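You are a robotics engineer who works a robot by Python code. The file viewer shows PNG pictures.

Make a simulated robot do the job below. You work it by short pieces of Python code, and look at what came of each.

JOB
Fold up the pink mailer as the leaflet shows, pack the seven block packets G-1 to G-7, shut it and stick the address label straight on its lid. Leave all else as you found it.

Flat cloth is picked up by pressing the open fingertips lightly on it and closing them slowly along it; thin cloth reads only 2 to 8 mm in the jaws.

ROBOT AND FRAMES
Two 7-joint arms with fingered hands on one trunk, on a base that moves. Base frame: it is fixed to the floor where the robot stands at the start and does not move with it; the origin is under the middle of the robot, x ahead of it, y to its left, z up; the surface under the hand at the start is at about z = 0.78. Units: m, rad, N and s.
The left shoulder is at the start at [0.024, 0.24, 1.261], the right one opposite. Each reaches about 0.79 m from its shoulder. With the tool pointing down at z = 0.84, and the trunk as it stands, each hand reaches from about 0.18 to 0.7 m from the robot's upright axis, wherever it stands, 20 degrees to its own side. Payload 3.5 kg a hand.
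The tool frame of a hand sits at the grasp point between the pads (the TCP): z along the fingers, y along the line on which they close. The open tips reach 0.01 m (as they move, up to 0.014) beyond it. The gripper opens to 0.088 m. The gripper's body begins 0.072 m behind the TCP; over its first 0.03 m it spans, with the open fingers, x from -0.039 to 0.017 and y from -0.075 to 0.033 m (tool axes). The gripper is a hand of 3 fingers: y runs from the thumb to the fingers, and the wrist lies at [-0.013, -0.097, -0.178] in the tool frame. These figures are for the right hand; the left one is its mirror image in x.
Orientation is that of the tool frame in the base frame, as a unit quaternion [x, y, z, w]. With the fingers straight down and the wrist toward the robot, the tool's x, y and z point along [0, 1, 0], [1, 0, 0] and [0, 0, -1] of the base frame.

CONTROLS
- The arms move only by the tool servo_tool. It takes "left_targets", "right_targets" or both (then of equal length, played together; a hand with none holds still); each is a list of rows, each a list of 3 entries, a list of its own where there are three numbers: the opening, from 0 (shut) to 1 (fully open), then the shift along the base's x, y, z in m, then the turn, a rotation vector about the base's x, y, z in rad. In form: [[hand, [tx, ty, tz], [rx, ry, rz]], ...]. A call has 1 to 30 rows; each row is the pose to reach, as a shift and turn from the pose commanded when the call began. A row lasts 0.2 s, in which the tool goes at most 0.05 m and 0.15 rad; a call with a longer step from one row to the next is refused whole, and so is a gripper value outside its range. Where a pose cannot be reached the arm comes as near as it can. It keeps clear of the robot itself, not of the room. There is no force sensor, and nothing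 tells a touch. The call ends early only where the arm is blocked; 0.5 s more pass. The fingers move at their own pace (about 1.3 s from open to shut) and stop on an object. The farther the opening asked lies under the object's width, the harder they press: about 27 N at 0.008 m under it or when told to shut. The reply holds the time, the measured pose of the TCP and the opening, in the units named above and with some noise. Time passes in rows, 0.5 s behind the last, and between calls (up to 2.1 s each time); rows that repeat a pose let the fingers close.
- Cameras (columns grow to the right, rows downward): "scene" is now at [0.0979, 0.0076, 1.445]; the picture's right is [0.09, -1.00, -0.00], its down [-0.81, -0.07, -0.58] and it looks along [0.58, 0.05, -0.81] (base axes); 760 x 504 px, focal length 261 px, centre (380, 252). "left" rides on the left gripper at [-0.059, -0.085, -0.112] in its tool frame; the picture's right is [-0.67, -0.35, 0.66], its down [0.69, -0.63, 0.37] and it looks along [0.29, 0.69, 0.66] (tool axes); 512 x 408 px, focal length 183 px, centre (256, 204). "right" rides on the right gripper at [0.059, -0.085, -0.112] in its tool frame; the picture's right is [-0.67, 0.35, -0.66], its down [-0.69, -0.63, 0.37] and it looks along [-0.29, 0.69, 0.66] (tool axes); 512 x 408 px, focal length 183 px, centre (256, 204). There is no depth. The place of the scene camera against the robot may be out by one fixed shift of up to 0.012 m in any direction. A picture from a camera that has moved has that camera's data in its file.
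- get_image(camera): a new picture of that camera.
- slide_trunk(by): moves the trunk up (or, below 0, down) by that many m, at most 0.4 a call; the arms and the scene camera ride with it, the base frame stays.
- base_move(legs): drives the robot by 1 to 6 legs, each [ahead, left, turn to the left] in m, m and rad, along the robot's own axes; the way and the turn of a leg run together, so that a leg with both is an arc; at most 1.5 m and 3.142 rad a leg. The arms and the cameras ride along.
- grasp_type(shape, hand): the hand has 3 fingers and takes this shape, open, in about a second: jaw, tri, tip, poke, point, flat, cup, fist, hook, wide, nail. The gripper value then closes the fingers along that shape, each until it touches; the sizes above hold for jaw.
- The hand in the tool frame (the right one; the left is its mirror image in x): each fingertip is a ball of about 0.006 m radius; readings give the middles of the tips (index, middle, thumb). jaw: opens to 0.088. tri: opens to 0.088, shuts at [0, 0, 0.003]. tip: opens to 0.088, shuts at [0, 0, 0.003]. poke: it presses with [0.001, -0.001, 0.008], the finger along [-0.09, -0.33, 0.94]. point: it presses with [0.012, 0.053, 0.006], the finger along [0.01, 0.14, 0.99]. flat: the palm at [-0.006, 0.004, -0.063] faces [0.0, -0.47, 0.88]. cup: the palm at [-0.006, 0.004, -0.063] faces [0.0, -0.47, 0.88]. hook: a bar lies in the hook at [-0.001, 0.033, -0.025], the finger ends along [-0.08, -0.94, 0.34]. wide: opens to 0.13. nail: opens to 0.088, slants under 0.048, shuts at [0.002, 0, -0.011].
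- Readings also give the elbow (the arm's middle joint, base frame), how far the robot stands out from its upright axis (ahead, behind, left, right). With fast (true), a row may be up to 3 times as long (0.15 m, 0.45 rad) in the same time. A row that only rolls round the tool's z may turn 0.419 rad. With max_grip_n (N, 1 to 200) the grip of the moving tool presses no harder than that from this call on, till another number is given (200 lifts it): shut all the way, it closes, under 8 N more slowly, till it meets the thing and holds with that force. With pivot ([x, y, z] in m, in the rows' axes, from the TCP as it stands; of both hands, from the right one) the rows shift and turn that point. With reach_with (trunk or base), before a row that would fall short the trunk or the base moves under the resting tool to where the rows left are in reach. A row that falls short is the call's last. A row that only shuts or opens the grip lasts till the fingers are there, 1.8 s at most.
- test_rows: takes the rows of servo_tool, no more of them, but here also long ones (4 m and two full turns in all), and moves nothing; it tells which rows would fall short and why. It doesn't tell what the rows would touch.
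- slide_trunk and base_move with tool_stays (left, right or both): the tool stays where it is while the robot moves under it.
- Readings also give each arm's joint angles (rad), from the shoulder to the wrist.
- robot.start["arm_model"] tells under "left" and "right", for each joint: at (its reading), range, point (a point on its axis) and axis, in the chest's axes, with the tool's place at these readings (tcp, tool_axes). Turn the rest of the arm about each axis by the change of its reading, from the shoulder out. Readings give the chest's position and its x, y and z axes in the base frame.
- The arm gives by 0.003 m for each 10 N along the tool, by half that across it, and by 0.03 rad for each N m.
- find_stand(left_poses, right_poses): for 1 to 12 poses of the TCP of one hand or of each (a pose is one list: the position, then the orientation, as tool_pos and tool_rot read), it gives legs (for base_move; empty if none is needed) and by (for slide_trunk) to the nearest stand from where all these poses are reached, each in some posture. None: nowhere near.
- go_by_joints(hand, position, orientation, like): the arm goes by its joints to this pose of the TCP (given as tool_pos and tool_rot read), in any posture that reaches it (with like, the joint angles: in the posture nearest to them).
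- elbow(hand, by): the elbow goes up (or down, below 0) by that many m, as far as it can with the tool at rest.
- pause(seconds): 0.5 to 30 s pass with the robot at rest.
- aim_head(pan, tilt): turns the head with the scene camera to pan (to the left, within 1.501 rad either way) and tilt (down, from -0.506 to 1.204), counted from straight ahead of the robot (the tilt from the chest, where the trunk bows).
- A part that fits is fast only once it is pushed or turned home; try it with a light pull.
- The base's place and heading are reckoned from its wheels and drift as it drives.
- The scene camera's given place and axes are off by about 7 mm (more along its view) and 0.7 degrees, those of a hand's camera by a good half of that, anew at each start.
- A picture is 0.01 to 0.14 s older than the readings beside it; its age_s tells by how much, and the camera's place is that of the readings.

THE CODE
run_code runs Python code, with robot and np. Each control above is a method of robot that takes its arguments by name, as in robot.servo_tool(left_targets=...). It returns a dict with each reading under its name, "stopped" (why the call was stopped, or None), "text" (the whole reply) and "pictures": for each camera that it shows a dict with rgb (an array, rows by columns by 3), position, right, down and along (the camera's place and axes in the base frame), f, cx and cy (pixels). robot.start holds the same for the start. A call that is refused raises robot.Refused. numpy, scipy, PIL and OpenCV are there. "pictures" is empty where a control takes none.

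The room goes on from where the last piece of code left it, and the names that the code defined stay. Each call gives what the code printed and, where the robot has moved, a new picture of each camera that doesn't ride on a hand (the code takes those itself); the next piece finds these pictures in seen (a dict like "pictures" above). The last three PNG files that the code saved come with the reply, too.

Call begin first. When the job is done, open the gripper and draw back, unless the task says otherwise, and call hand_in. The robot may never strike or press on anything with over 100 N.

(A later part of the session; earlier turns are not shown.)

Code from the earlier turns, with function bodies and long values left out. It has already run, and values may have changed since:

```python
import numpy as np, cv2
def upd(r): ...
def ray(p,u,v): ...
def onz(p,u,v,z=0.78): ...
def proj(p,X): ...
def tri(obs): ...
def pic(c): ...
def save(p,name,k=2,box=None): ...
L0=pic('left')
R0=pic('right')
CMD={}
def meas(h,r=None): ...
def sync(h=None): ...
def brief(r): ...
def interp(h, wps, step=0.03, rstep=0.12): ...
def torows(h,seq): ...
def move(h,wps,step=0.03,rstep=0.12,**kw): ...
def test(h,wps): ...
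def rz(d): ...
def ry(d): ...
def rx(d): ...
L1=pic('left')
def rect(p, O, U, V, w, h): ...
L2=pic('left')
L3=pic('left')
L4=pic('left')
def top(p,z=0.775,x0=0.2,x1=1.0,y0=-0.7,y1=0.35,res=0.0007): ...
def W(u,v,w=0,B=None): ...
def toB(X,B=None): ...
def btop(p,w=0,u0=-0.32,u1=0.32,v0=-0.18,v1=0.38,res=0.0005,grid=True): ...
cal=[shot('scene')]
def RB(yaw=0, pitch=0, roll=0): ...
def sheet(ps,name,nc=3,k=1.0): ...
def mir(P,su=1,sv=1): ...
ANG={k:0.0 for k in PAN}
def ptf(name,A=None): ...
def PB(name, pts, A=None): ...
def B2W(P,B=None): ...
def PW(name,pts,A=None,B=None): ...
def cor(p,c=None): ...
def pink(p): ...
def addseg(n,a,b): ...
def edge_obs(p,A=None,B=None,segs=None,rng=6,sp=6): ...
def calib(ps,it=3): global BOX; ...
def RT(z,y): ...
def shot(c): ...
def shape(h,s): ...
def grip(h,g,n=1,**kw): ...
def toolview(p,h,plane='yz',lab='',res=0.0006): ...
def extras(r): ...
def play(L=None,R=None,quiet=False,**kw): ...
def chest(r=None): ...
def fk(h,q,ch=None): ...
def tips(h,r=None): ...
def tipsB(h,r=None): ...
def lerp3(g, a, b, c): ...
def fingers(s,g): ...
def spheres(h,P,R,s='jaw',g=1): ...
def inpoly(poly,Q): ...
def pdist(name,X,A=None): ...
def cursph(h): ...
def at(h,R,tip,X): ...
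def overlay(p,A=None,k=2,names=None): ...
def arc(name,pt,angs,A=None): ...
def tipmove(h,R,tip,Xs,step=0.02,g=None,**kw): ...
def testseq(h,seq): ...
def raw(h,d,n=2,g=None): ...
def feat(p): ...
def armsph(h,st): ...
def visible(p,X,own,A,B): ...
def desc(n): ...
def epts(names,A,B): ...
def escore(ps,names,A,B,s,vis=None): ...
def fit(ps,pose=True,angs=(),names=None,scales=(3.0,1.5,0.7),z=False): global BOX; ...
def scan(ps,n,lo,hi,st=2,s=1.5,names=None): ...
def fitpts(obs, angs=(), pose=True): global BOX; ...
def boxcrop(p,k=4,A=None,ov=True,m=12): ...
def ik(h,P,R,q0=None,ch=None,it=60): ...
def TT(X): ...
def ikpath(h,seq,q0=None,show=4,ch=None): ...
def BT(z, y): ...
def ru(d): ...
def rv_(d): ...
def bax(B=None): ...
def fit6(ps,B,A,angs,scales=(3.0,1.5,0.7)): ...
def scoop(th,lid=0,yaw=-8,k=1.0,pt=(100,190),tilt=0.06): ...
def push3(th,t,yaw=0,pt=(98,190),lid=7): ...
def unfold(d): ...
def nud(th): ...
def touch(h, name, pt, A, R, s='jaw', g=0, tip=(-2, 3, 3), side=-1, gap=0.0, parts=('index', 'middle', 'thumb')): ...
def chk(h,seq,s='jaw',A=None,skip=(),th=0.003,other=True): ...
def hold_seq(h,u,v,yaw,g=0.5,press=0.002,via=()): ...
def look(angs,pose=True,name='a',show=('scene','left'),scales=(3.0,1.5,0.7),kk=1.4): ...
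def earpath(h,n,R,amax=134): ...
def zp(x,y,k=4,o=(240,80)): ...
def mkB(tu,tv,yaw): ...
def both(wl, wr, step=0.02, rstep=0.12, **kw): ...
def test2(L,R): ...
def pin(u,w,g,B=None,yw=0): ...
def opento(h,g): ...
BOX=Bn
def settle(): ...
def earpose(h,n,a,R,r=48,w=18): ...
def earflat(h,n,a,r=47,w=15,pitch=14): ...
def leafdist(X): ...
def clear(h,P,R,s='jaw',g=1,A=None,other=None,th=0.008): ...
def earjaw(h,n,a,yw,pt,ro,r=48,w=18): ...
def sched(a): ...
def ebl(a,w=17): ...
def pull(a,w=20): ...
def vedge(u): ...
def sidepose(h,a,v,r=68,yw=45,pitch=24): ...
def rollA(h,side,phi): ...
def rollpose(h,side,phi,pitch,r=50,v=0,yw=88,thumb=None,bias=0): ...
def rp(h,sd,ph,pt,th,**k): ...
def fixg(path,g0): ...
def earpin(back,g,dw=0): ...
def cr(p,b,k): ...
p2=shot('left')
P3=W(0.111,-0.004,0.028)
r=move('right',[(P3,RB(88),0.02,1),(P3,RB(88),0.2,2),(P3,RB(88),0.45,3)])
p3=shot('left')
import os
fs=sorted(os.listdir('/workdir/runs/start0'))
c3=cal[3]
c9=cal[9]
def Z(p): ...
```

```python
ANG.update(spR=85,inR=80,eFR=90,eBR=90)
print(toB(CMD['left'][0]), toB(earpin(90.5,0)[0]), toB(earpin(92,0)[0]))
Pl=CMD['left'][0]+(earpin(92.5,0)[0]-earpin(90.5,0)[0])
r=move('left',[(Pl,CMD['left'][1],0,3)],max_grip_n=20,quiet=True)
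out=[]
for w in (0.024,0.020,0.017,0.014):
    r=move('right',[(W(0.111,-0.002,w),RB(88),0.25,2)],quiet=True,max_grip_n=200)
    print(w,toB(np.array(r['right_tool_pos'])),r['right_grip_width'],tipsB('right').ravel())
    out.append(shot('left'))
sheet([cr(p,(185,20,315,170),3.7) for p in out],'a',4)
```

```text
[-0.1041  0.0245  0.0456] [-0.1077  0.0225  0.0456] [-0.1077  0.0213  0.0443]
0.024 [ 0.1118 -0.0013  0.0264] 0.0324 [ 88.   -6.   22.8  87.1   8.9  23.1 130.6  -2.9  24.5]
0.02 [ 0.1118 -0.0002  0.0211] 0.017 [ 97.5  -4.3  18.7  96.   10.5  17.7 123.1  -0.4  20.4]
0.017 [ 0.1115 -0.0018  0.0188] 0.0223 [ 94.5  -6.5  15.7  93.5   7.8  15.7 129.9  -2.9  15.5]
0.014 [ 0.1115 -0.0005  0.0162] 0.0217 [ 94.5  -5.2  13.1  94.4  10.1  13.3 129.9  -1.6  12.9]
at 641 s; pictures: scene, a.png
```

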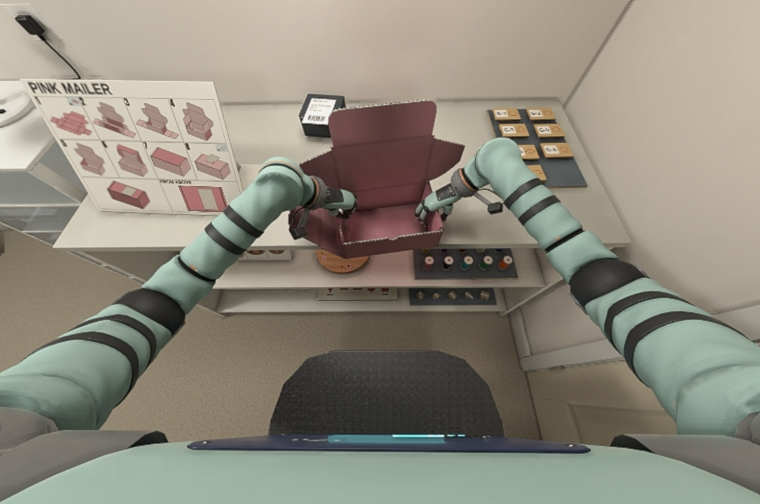

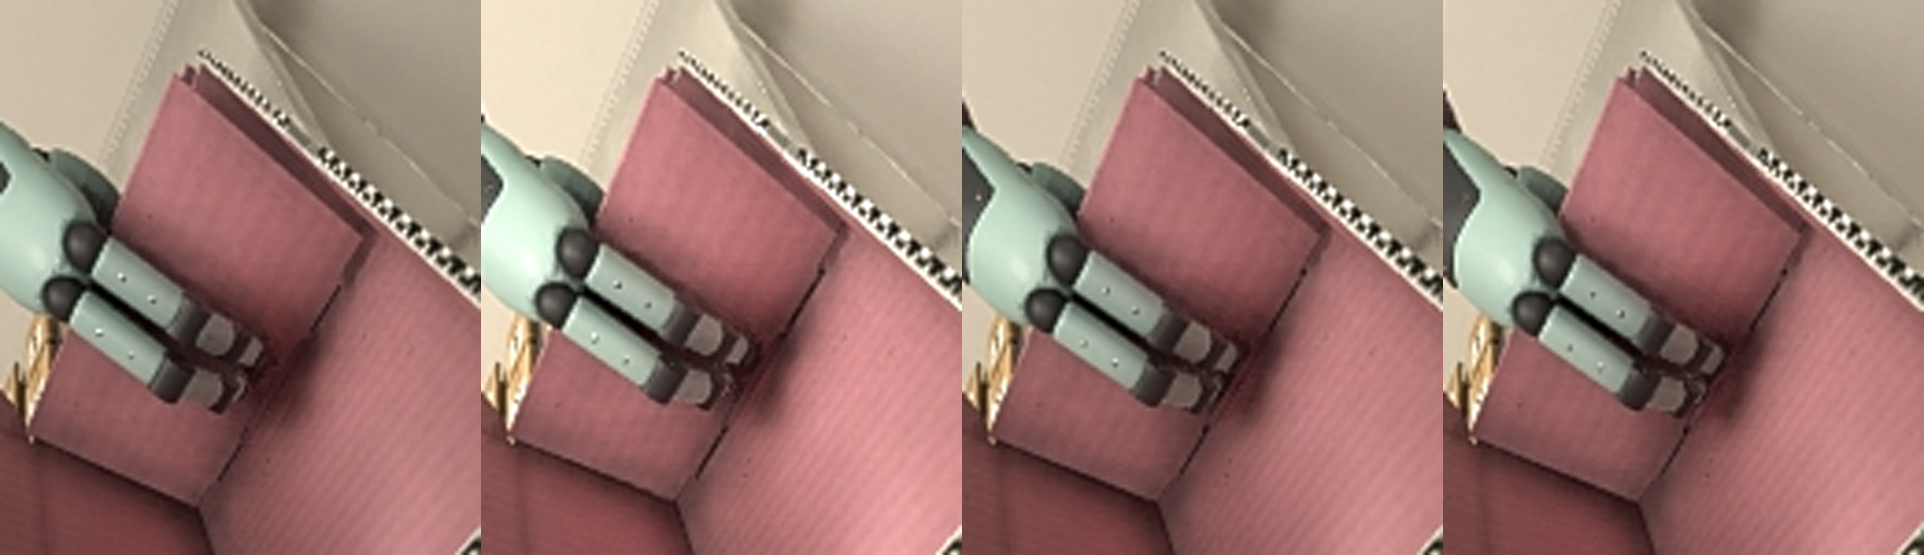

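```python
out=[]
for w,g,n in ((0.013,0.12,3),(0.013,0.02,3),(0.009,0.02,3),(0.012,0.45,4)):
    r=move('right',[(W(0.1095,-0.002,w),RB(88),g,n)],quiet=True,max_grip_n=200)
    print(w,g,toB(np.array(r['right_tool_pos'])),r['right_grip_width'],tipsB('right').ravel())
    out.append(shot('left'))
sheet([cr(p,(185,20,315,170),3.7) for p in out],'a',4)
```

```text
0.013 0.12 [ 0.1097 -0.0021  0.0147] 0.0135 [ 99.8  -6.2  12.1  97.9   7.6  12.8 117.   -2.9  13.7]
0.013 0.02 [ 0.1099 -0.0021  0.0146] 0.0099 [101.1  -6.8  12.7  98.8   7.1  12.5 115.9  -3.9  13.6]
0.009 0.02 [ 0.1099 -0.0019  0.0142] 0.0097 [100.5  -8.   12.5  98.8   7.2  12.2 115.8  -3.7  13.2]
0.012 0.45 [ 0.1092 -0.0013  0.0132] 0.0397 [ 82.6  -4.6  10.5  83.7   9.7  10.  135.7  -1.7  10.6]
at 646 s; pictures: scene, a.png
```

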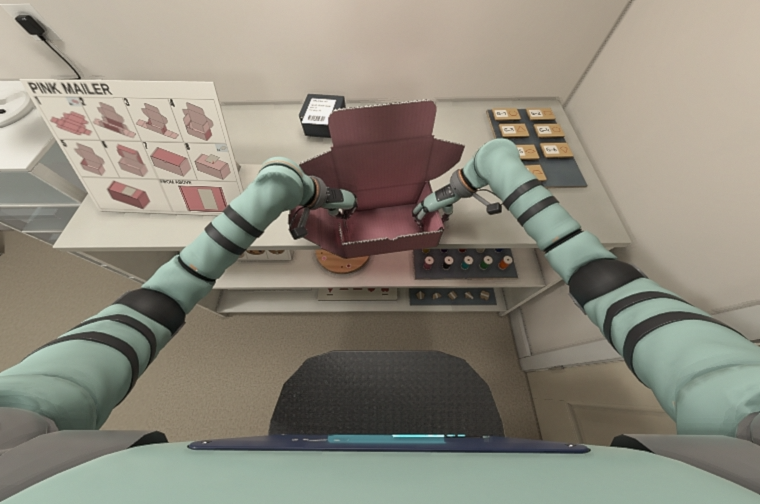

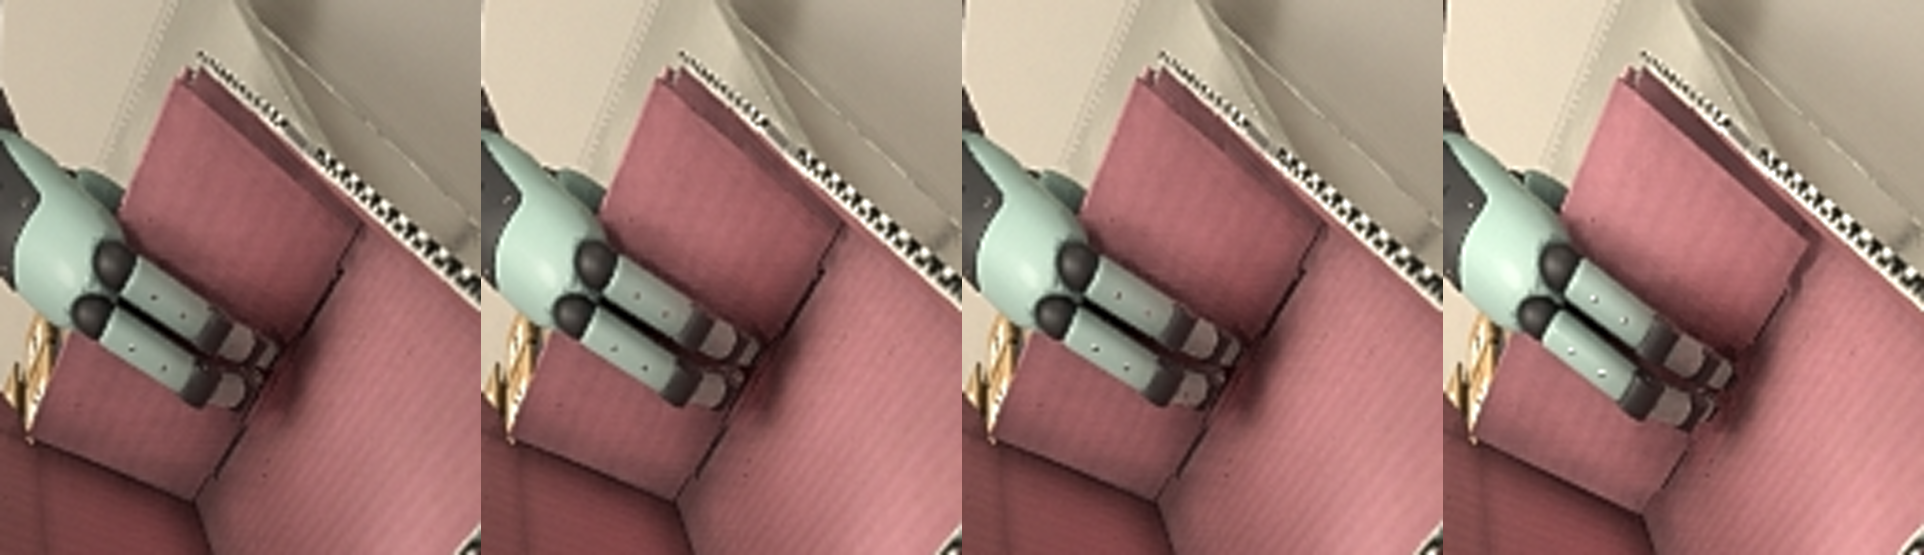

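```python
r=move('right',[(W(0.1095,0.0,0.02),RB(88),0.45,1),(W(0.1095,0.0,0.02),RB(88),0.2,2),(W(0.1095,0.0,0.02),RB(88),0.02,4)],quiet=True,max_grip_n=200)
print(tipsB('right'),r['right_grip_width'])
qs=[shot('right') for _ in range(4)]; ls=[shot('left') for _ in range(4)]
def avg(ps):
    q=dict(ps[0]); q['rgb']=np.mean([p['rgb'].astype(float) for p in ps],0).astype(np.uint8); return q
q=avg(qs); l=avg(ls)
print(toB(q['position']),toB(l['position']))
sheet([cr(q,(190,100,330,230),7),cr(l,(215,20,275,76),16)],'a',2)
```

```text
[[ 99.1  -6.1  18.6]
 [ 98.5  10.4  19.3]
 [114.4   0.1  21.1]] 0.0107
[ 0.1953 -0.0652  0.1397] [-0.1714 -0.0788  0.1463]
at 648 s; pictures: scene, a.png
```

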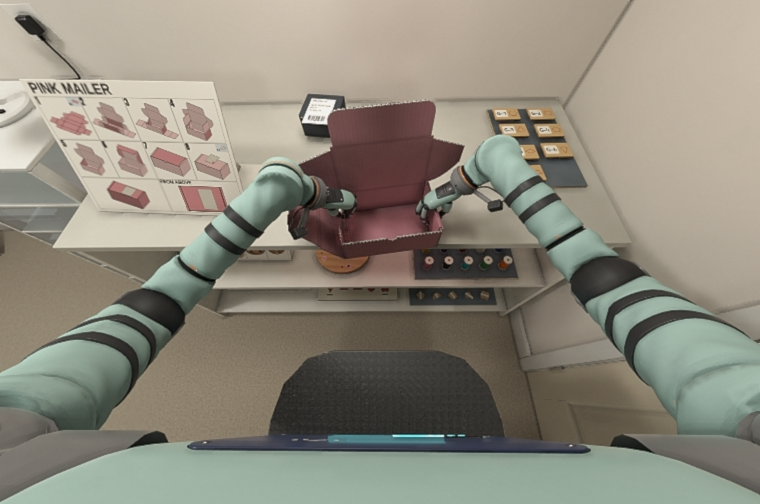

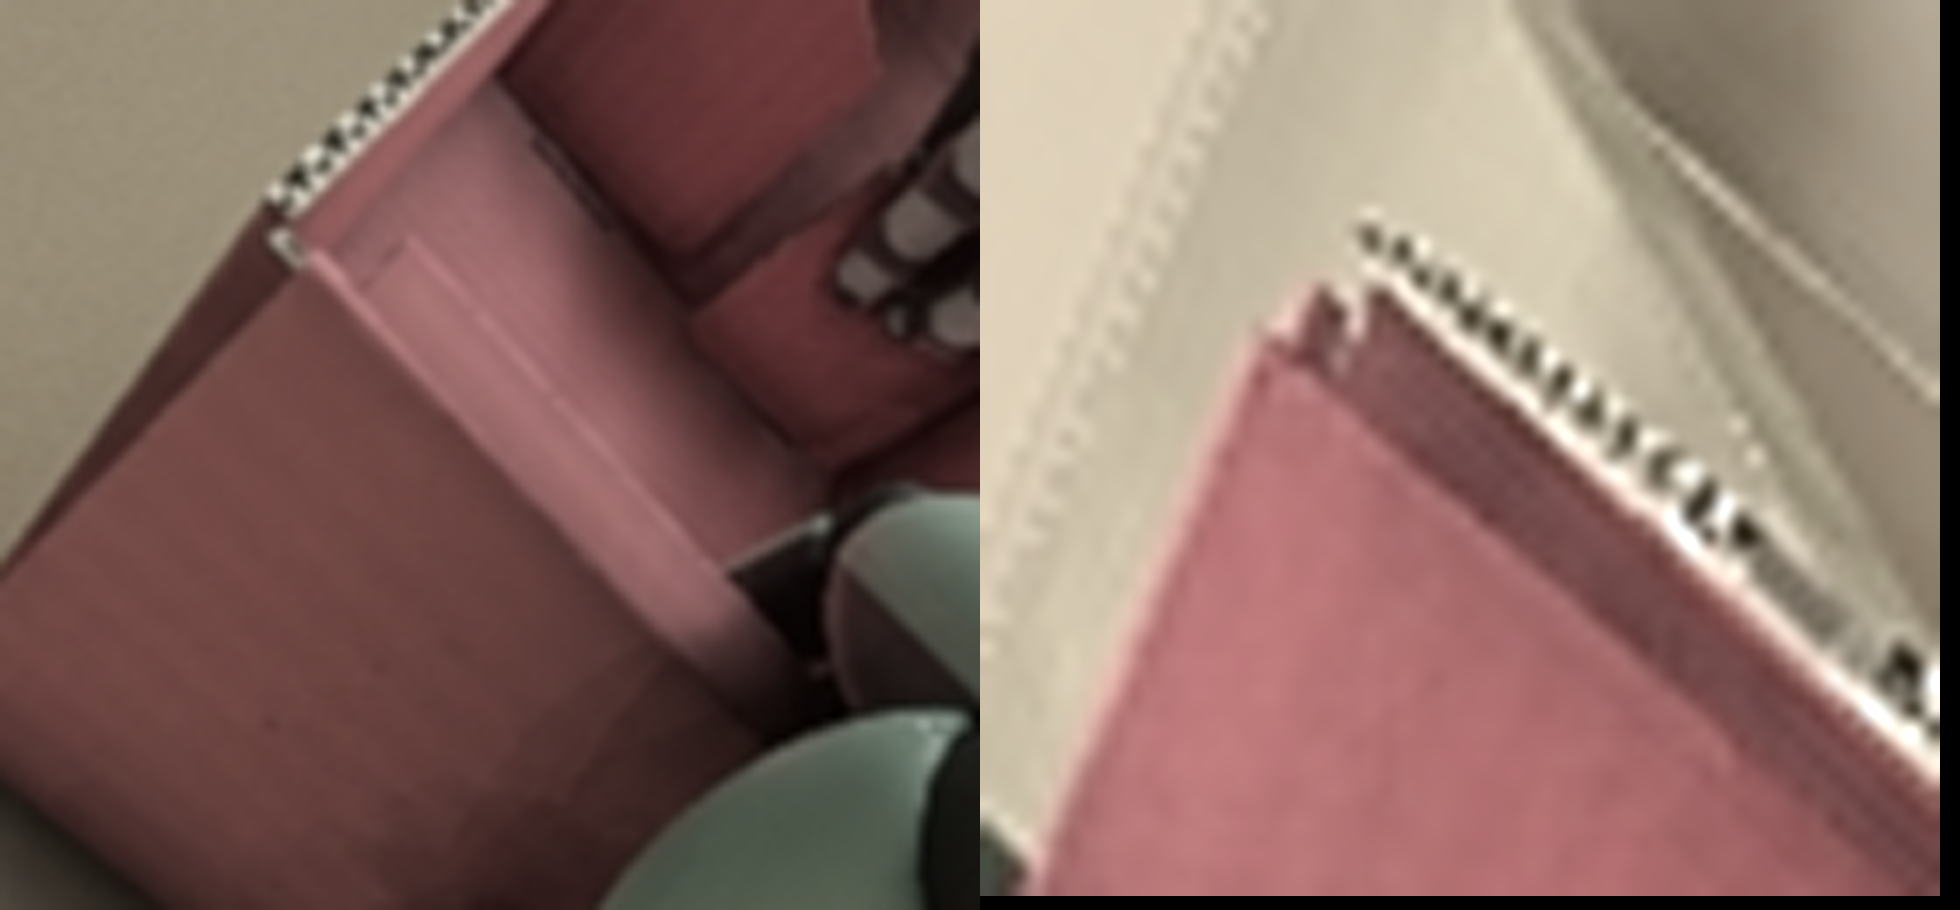

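```python
for sp in (90,75,60,45):
    A=dict(ANG,sideR=90,spR=sp,inR=180-sp)
    X=PW('spR',[(197.5,-66.5,-1.8),(203.5,-66.5,-1.8),(197.5,-66.5,0),(203.5,-66.5,0)],A)
    uv=(proj(q,X)-[190,100])*7
    print(sp,uv.round(0).tolist(),(uv[1]-uv[0]).round(0))
    X=PW('inR',[(203.5,-66.5,-1.8),(283.5,-63.5,-1.8)],A); Y=PW('sideR',[(197.5,-71,0)],A)
    print('   left cam',((proj(l,np.r_[X,Y])-[215,20])*16+[980,0]).round(0).tolist())
```

```text
90 [[313.0, 268.0], [345.0, 236.0], [298.0, 283.0], [331.0, 251.0]] [ 33. -32.]
   left cam [[1331.0, 272.0], [2099.0, 957.0], [1343.0, 179.0]]
75 [[309.0, 271.0], [354.0, 227.0], [298.0, 283.0], [342.0, 239.0]] [ 44. -44.]
   left cam [[1312.0, 256.0], [2086.0, 946.0], [1343.0, 179.0]]
60 [[306.0, 275.0], [359.0, 222.0], [298.0, 283.0], [351.0, 230.0]] [ 53. -54.]
   left cam [[1293.0, 240.0], [2072.0, 934.0], [1343.0, 179.0]]
45 [[301.0, 280.0], [360.0, 220.0], [298.0, 283.0], [356.0, 225.0]] [ 59. -60.]
   left cam [[1276.0, 225.0], [2058.0, 922.0], [1343.0, 179.0]]
at 648 s; pictures: none, as the robot has not moved
```

```python
for ro in (25,-25):
    R=RB(88,0,ro); print(ro, np.array(bax())@R.apply([0,0,1]))
ro=25 if (np.array(bax())@RB(88,0,25).apply([0,0,1]))[1]>0 else -25
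Rt=RB(88,0,ro)
seq=interp('right',[(W(0.1095,0.0,0.02),RB(88),0.25,3),(W(0.1095,0.005,0.04),RB(88),0.25),(W(0.1095,0.022,0.04),Rt,0.25),(W(0.1095,0.022,0.02),Rt,0.25)],0.01,0.08)
print(testseq('right',seq)); print(chk('right',seq,skip=('inR','spR','sideR','eFR','eBR')))
```

```text
25 [-0.0147 -0.4224 -0.9063]
-25 [ 0.0147  0.4224 -0.9063]
test right : every row is in reach
True
{}
at 648 s; pictures: scene
```

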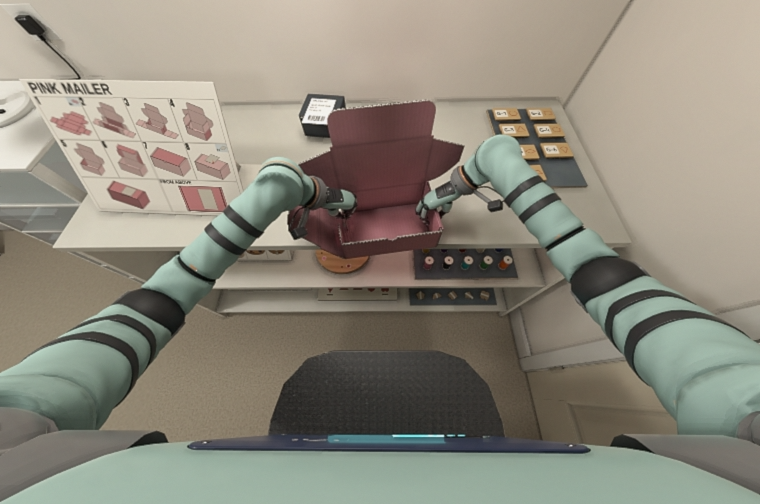

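```python
seq=interp('right',[(W(0.1095,0.0,0.02),RB(88),0.25,3),(W(0.1095,0.005,0.04),RB(88),0.25),(W(0.1095,0.026,0.04),Rt,0.25)],0.01,0.08)
play(R=seq,quiet=True)
out=[]
for w in (0.034,0.030,0.026,0.022,0.018,0.015):
    r=move('right',[(W(0.1095,0.026,w),Rt,0.25,2)],quiet=True)
    t=toB(np.array(r['right_tool_pos'])); print(w,t,r['right_grip_width'],tipsB('right').ravel())
    out.append((shot('left'),shot('right')))
    if t[2]-w>0.0038: break
sheet([cr(p[0],(185,20,315,170),3.7) for p in out[-4:]],'a',4)
sheet([cr(p[1],(150,100,370,300),2.2) for p in out[-4:]],'b',4)
```

```text
0.034 [0.1109 0.026  0.0354] 0.0241 [ 94.7  21.1  30.   94.7  35.9  37.  120.1  24.5  35.9]
0.03 [0.11   0.0267 0.0315] 0.0199 [ 92.6  24.2  26.6  94.   36.8  31.7 127.8  27.7  29.3]
0.026 [0.1114 0.0275 0.0285] 0.0218 [ 93.7  25.3  22.6  93.4  37.3  30.3 128.9  28.   25.9]
0.022 [0.1089 0.0245 0.0238] 0.0214 [ 91.3  22.3  17.9  93.1  35.6  25.  126.5  25.   21.2]
0.018 [0.1114 0.0253 0.0194] 0.0201 [ 93.7  23.1  13.5  94.4  35.5  20.  128.9  25.8  16.8]
0.015 [0.1107 0.0262 0.0172] 0.0211 [ 93.   23.9  11.3  94.6  35.3  17.1 128.2  26.7  14.6]
at 657 s; pictures: scene, a.png, b.png
```

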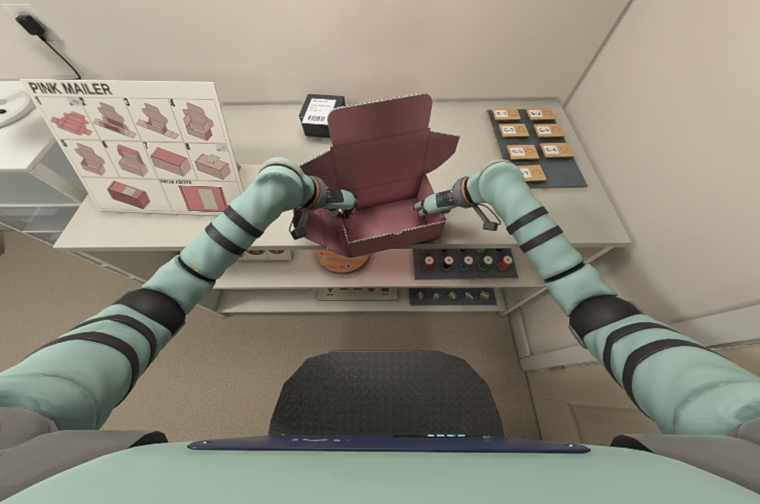

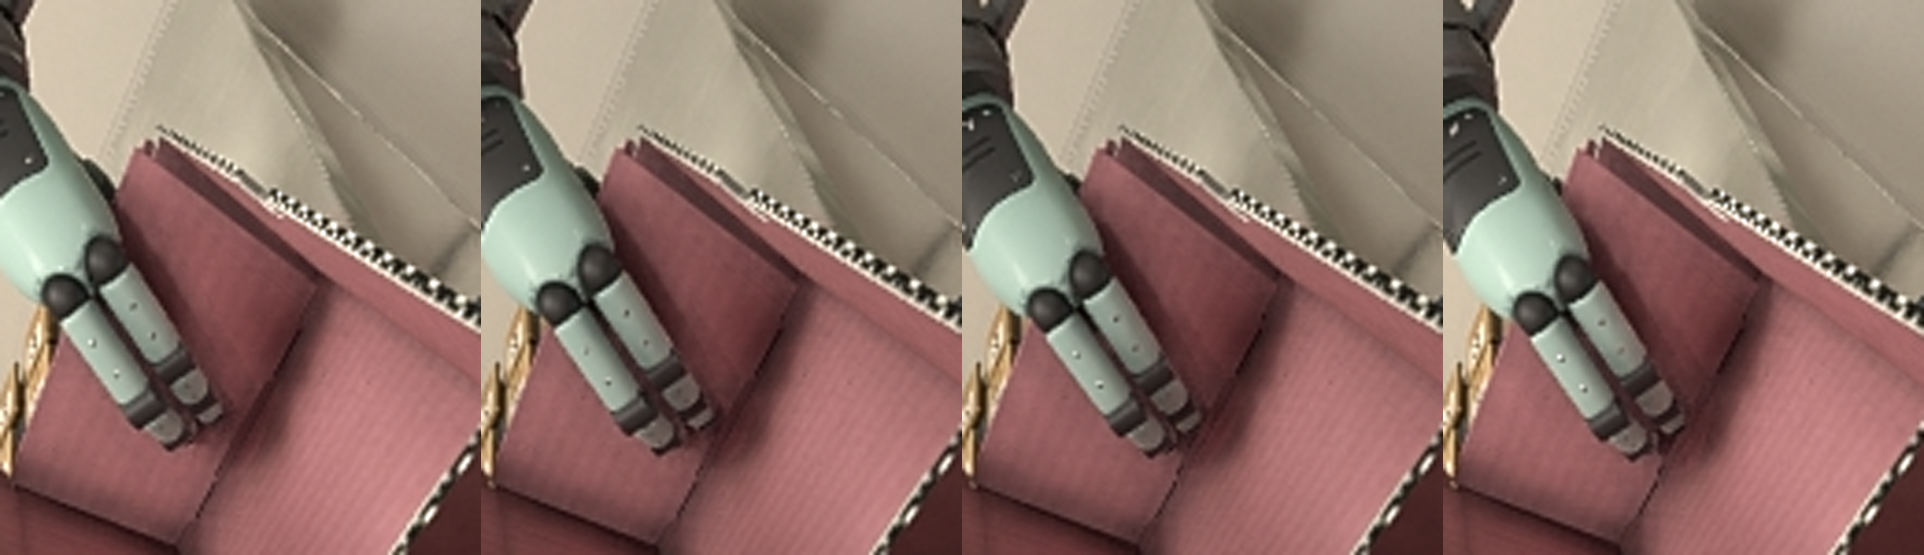

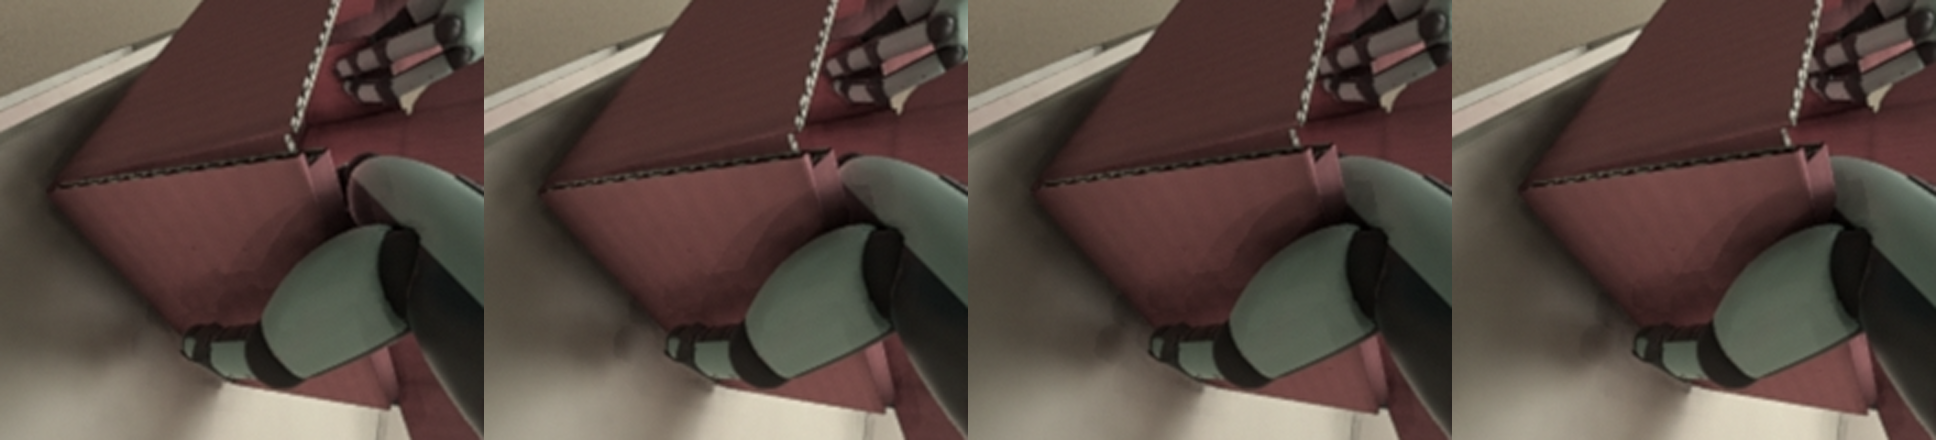

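```python
ANG.update(sideR=90,spR=60,inR=114)
BOX=dict(c=BOX['c']+np.array([0.012,0,0]),yaw=BOX['yaw']+6)
look(['back','front','sideR','lid','eBL','sideL'],show=('left','right'),kk=1.8)
```

```text
fit [ 0.4342 -0.0247  0.7833] 4.66 {'back': 90.0, 'front': 88.7, 'sideR': 91.5, 'lid': 1.2, 'eBL': 95.3, 'sideL': 56.7} score 0.38
at 657 s; pictures: a.png
```

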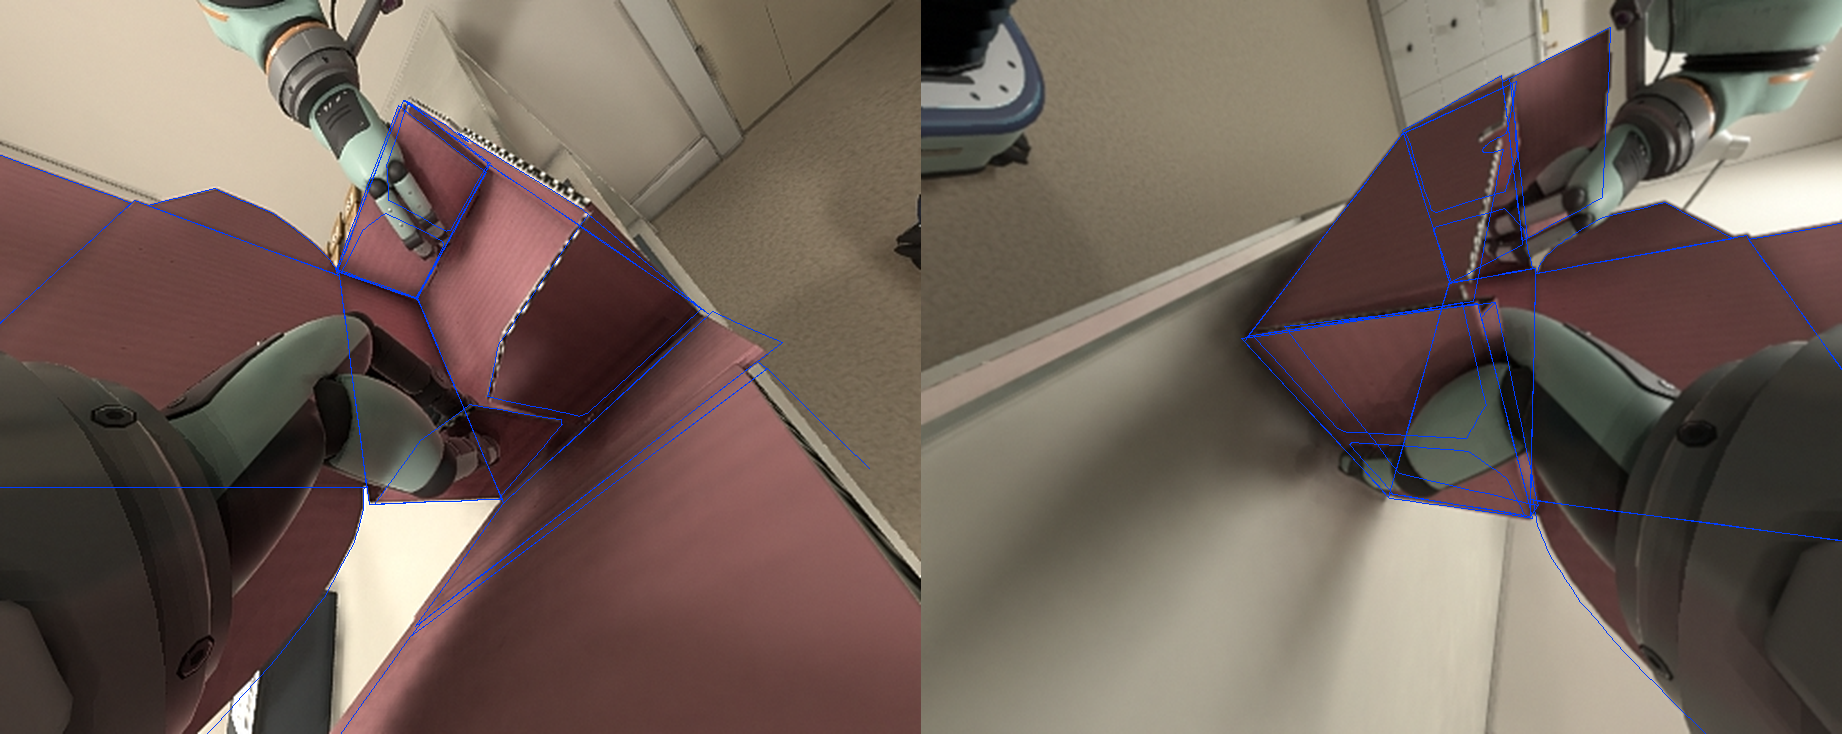

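```python
t=toB(CMD['right'][0]); print(t, tipsB('right'))
Pq=W(0.111,t[1],0.018)
r=move('right',[(Pq,RB(88,0,-25),0.25,2),(Pq,RB(88,0,-25),0.02,5)],quiet=True,max_grip_n=8)
print(tipsB('right'),r['right_grip_width'])
out=[(shot('left'),shot('right'))]
for ro in (-29,-33,-37):
    r=move('right',[(Pq,RB(88,0,ro),0.02,2)],quiet=False)
    tt=toB(np.array(r['right_tool_pos'])); print(ro,tt,r['right_grip_width'],tipsB('right').ravel())
    out.append((shot('left'),shot('right')))
    if tt[2]-0.018>0.0038: break
sheet([cr(p[0],(175,45,305,185),3.7) for p in out[-4:]],'a',4)
sheet([cr(p[1],(240,110,370,230),3.7) for p in out[-4:]],'b',4)
```

```text
[ 0.1084 -0.002   0.015 ] [[ 91.7  -1.8  11.3]
 [ 94.9   9.3  17.1]
 [127.   -4.   14.6]]
[[103.5  -4.4  16.6]
 [104.2   8.6  21.9]
 [125.3  -1.1  18.6]] 0.0116
t=660.0 stop=None
  l pos=[0.4517 0.0803 0.8277] err(mm)=[ 1.2 -0.2  0.5] rerr=[-0.009 -0.002 -0.004] w=0.0
  r pos=[ 0.4428 -0.1377  0.804 ] err(mm)=[ 1.6 -2.2  2.7] rerr=[-0.02   0.019 -0.012] w=0.0126
-29 [ 0.1134 -0.0006  0.0207] 0.0126 [103.2  -4.2  16.8 103.7   8.6  22.8 124.1  -1.1  18.4]
t=660.9 stop=None
  l pos=[0.4514 0.0803 0.8281] err(mm)=[ 0.9 -0.2  0.9] rerr=[-0.009 -0.002 -0.004] w=0.0
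  r pos=[ 0.4425 -0.1374  0.8063] err(mm)=[ 1.3 -1.9  5. ] rerr=[-0.021  0.029 -0.019] w=0.0133
-33 [ 0.113  -0.0009  0.023 ] 0.0133 [103.   -5.   18.  102.5   7.8  25.5 123.8  -1.3  20.8]
at 661 s; pictures: scene, a.png, b.png
```

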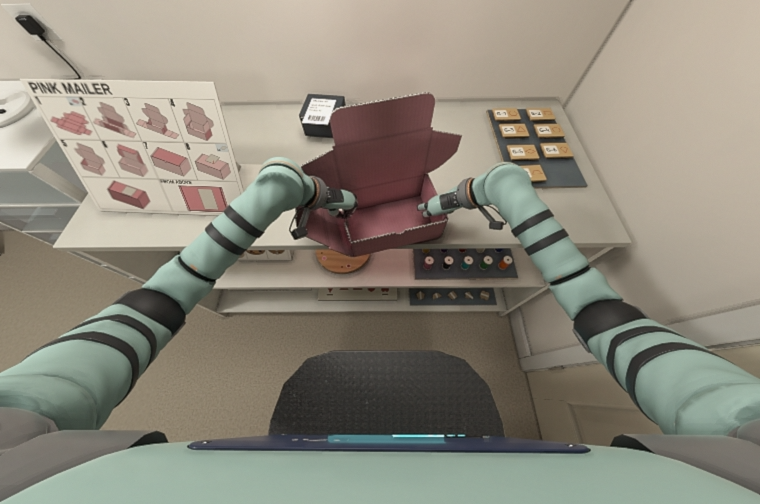

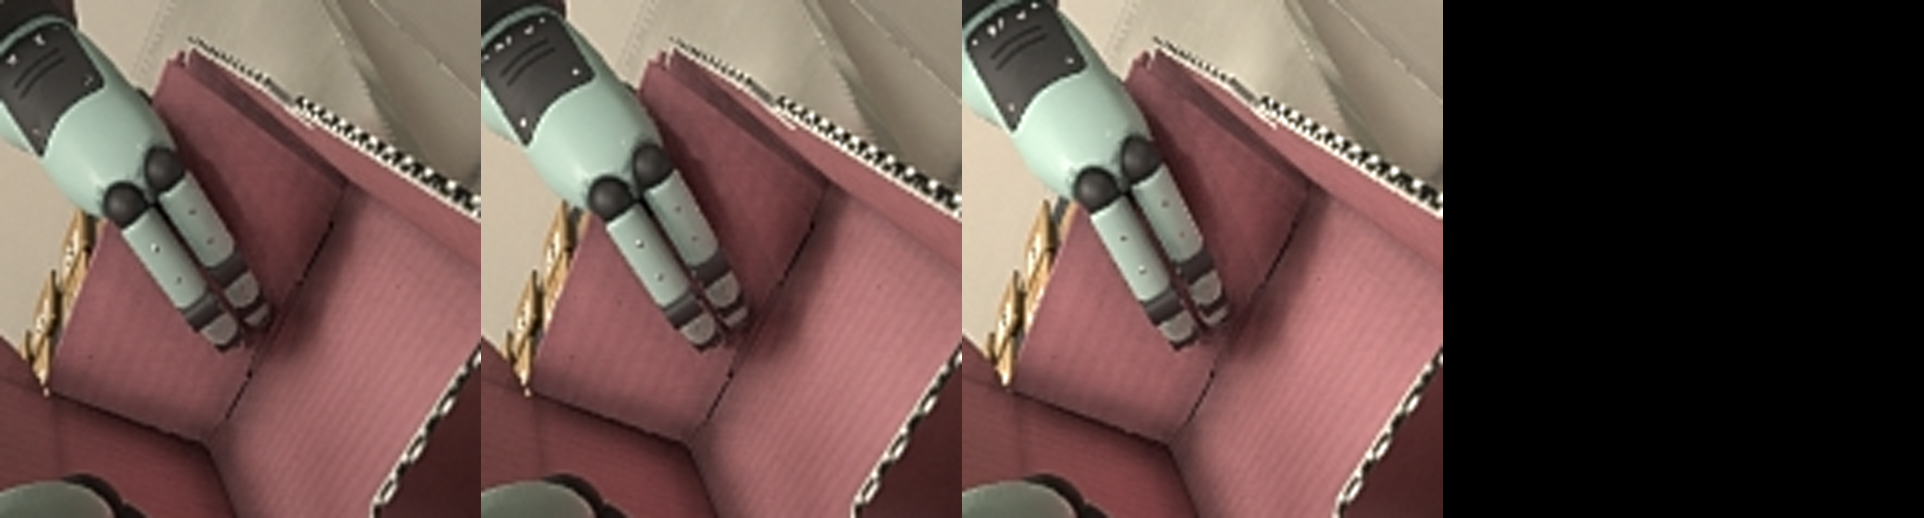

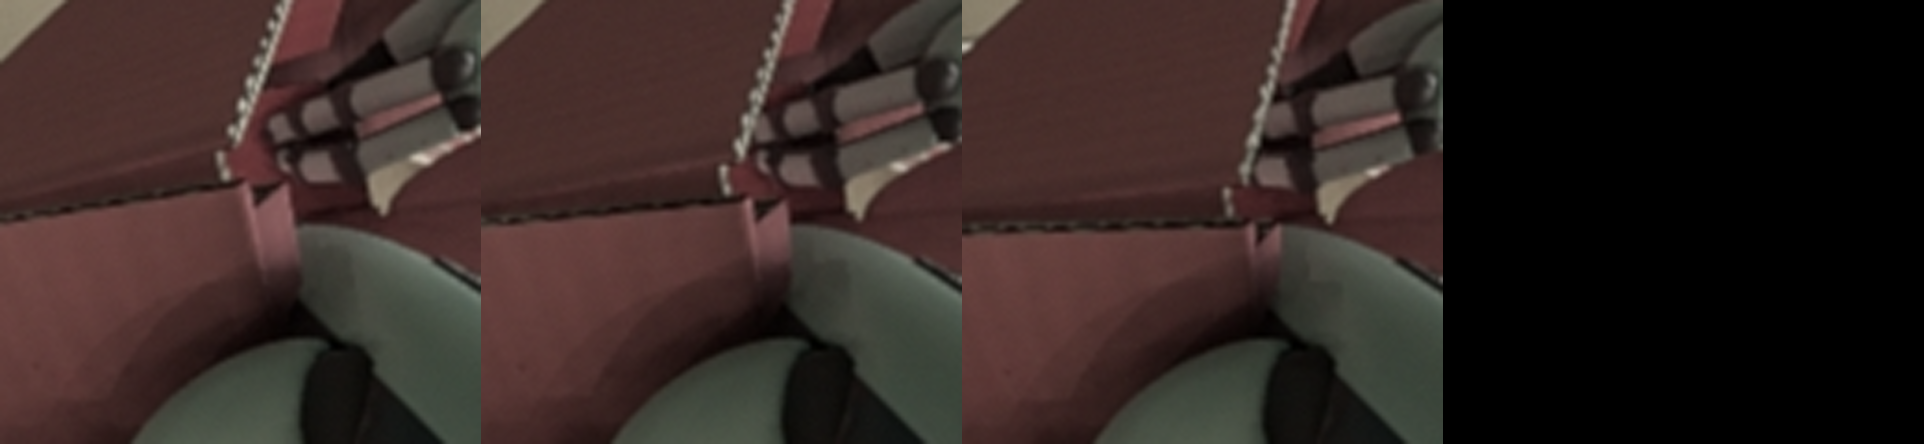

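```python
out=[]
for P_,ro,g,n in ((W(0.1095,t[1],0.017),-33,0.02,4),(W(0.1095,t[1],0.017),-33,0.4,4),(W(0.1095,t[1],0.03),-30,0.45,3)):
    r=move('right',[(P_,RB(88,0,ro),g,n)],quiet=False,max_grip_n=200)
    tt=toB(np.array(r['right_tool_pos'])); print(ro,tt,r['right_grip_width'],tipsB('right').ravel())
    out.append((shot('left'),shot('right')))
sheet([cr(p[0],(175,45,305,185),4.8) for p in out[-4:]],'a',3)
sheet([cr(p[1],(240,110,370,230),4.8) for p in out[-4:]],'b',3)
```

```text
t=662.9 stop=None
  l pos=[0.45   0.0802 0.8286] err(mm)=[-0.5 -0.3  1.4] rerr=[-0.007 -0.001 -0.004] w=0.0
  r pos=[ 0.4422 -0.137   0.8058] err(mm)=[ 1.1 -3.   5.5] rerr=[-0.021  0.024 -0.021] w=0.0067
-33 [ 0.1126 -0.0012  0.0225] 0.0067 [107.1  -6.2  18.3 106.1   7.4  25.  124.2  -1.3  20.3]
t=664.9 stop=None
  l pos=[0.4504 0.0801 0.8286] err(mm)=[-0.1 -0.4  1.4] rerr=[-0.009 -0.002 -0.004] w=0.0
  r pos=[ 0.4418 -0.1358  0.8055] err(mm)=[ 0.7 -1.8  5.2] rerr=[-0.009  0.014 -0.009] w=0.035
-33 [ 0.1114 -0.0015  0.0222] 0.035 [ 88.9  -3.3  16.8  88.2   8.5  24.9 136.3  -2.2  21. ]
t=666.0 stop=None
  l pos=[0.4509 0.0792 0.8289] err(mm)=[ 0.4 -1.3  1.7] rerr=[-0.007 -0.001 -0.004] w=0.0
  r pos=[ 0.4417 -0.1351  0.8147] err(mm)=[ 0.6 -1.1  1.4] rerr=[-0.002  0.002 -0.001] w=0.0393
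-30 [ 0.1107 -0.0015  0.0314] 0.0393 [ 84.2  -3.2  26.3  85.3   8.7  33.2 135.9  -1.6  29.4]
at 666 s; pictures: scene, a.png, b.png
```

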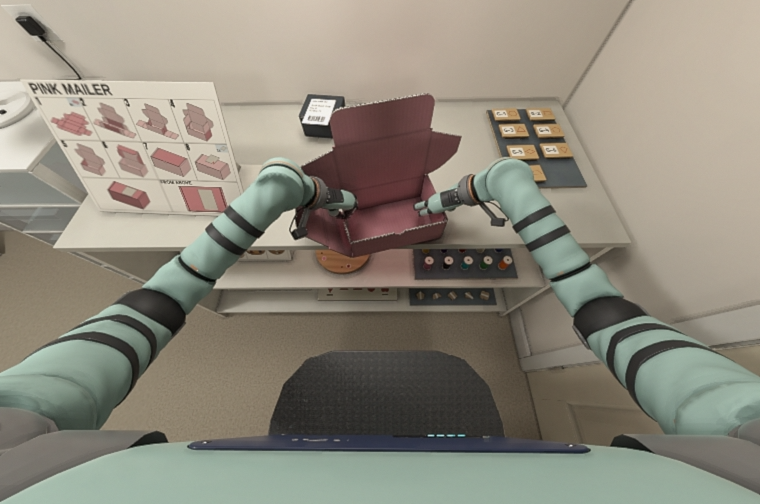

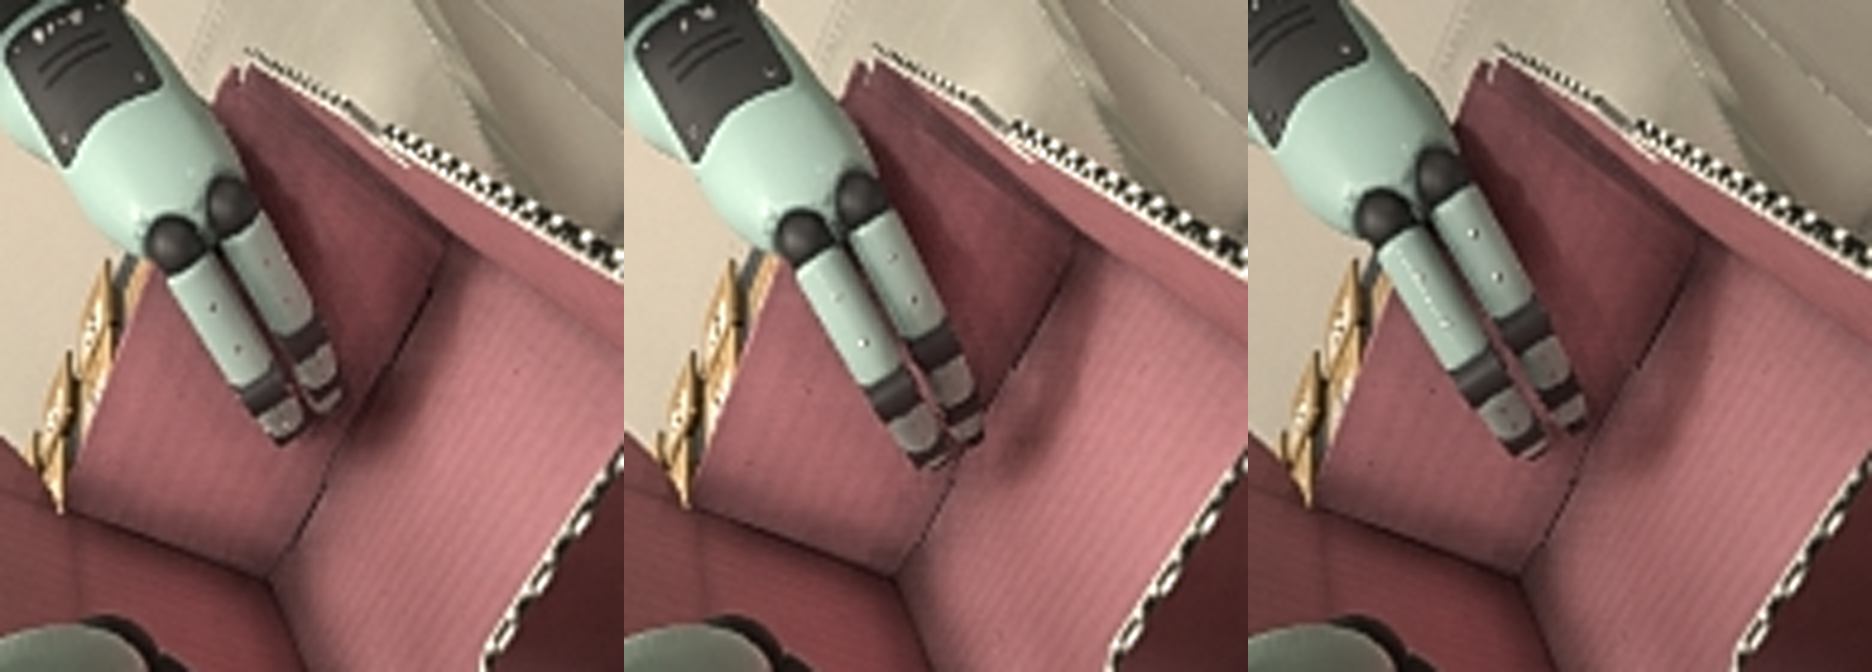

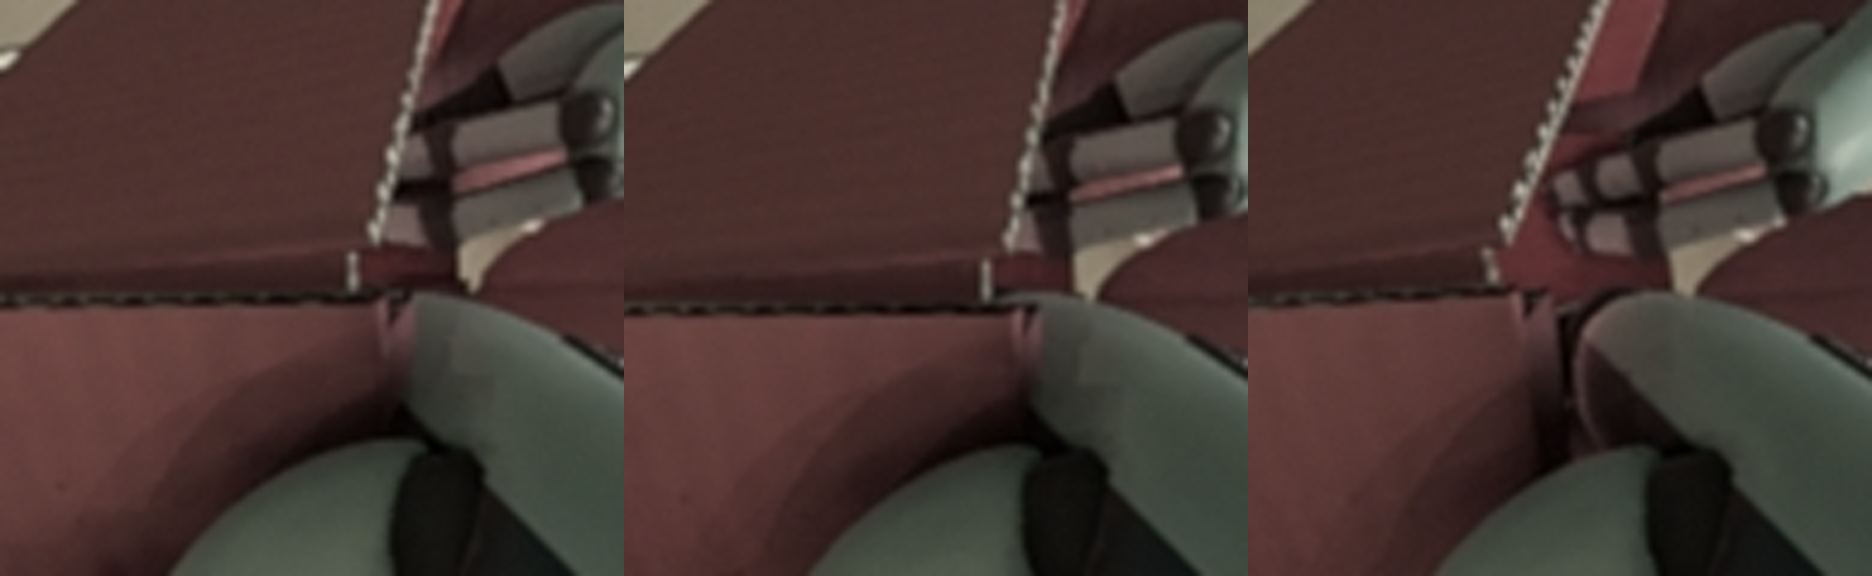

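```python
ANG.update(sideR=90,spR=88,inR=92)
r=move('right',[(W(0.1095,t[1]-0.02,0.075),RB(88,0,-20),0.45),(W(0.1095,t[1]-0.03,0.125),RB(80,0,-5),0.45)],quiet=True)
look(['back','front','sideR','lid','eBL','sideL'],name='b',show=('left','right'),kk=1.8)
opento('left',0.35)
r=move('left',[(CMD['left'][0]+[0,0,0.065],CMD['left'][1],0.35)],quiet=True)
look(['back','front','sideR','lid','eBL','sideL','eFL'],show=('left','right'),kk=1.8);
```

```text
fit [ 0.4343 -0.0301  0.7833] 4.57 {'back': 90.2, 'front': 87.6, 'sideR': 89.9, 'lid': 1.1, 'eBL': 93.5, 'sideL': 57.5} score 0.394
fit [ 0.4346 -0.0293  0.7833] 4.16 {'back': 89.8, 'front': 87.9, 'sideR': 91.6, 'lid': 1.4, 'eBL': 91.7, 'sideL': 57.1, 'eFL': 86.6} score 0.419
at 670 s; pictures: scene, b.png, a.png
```

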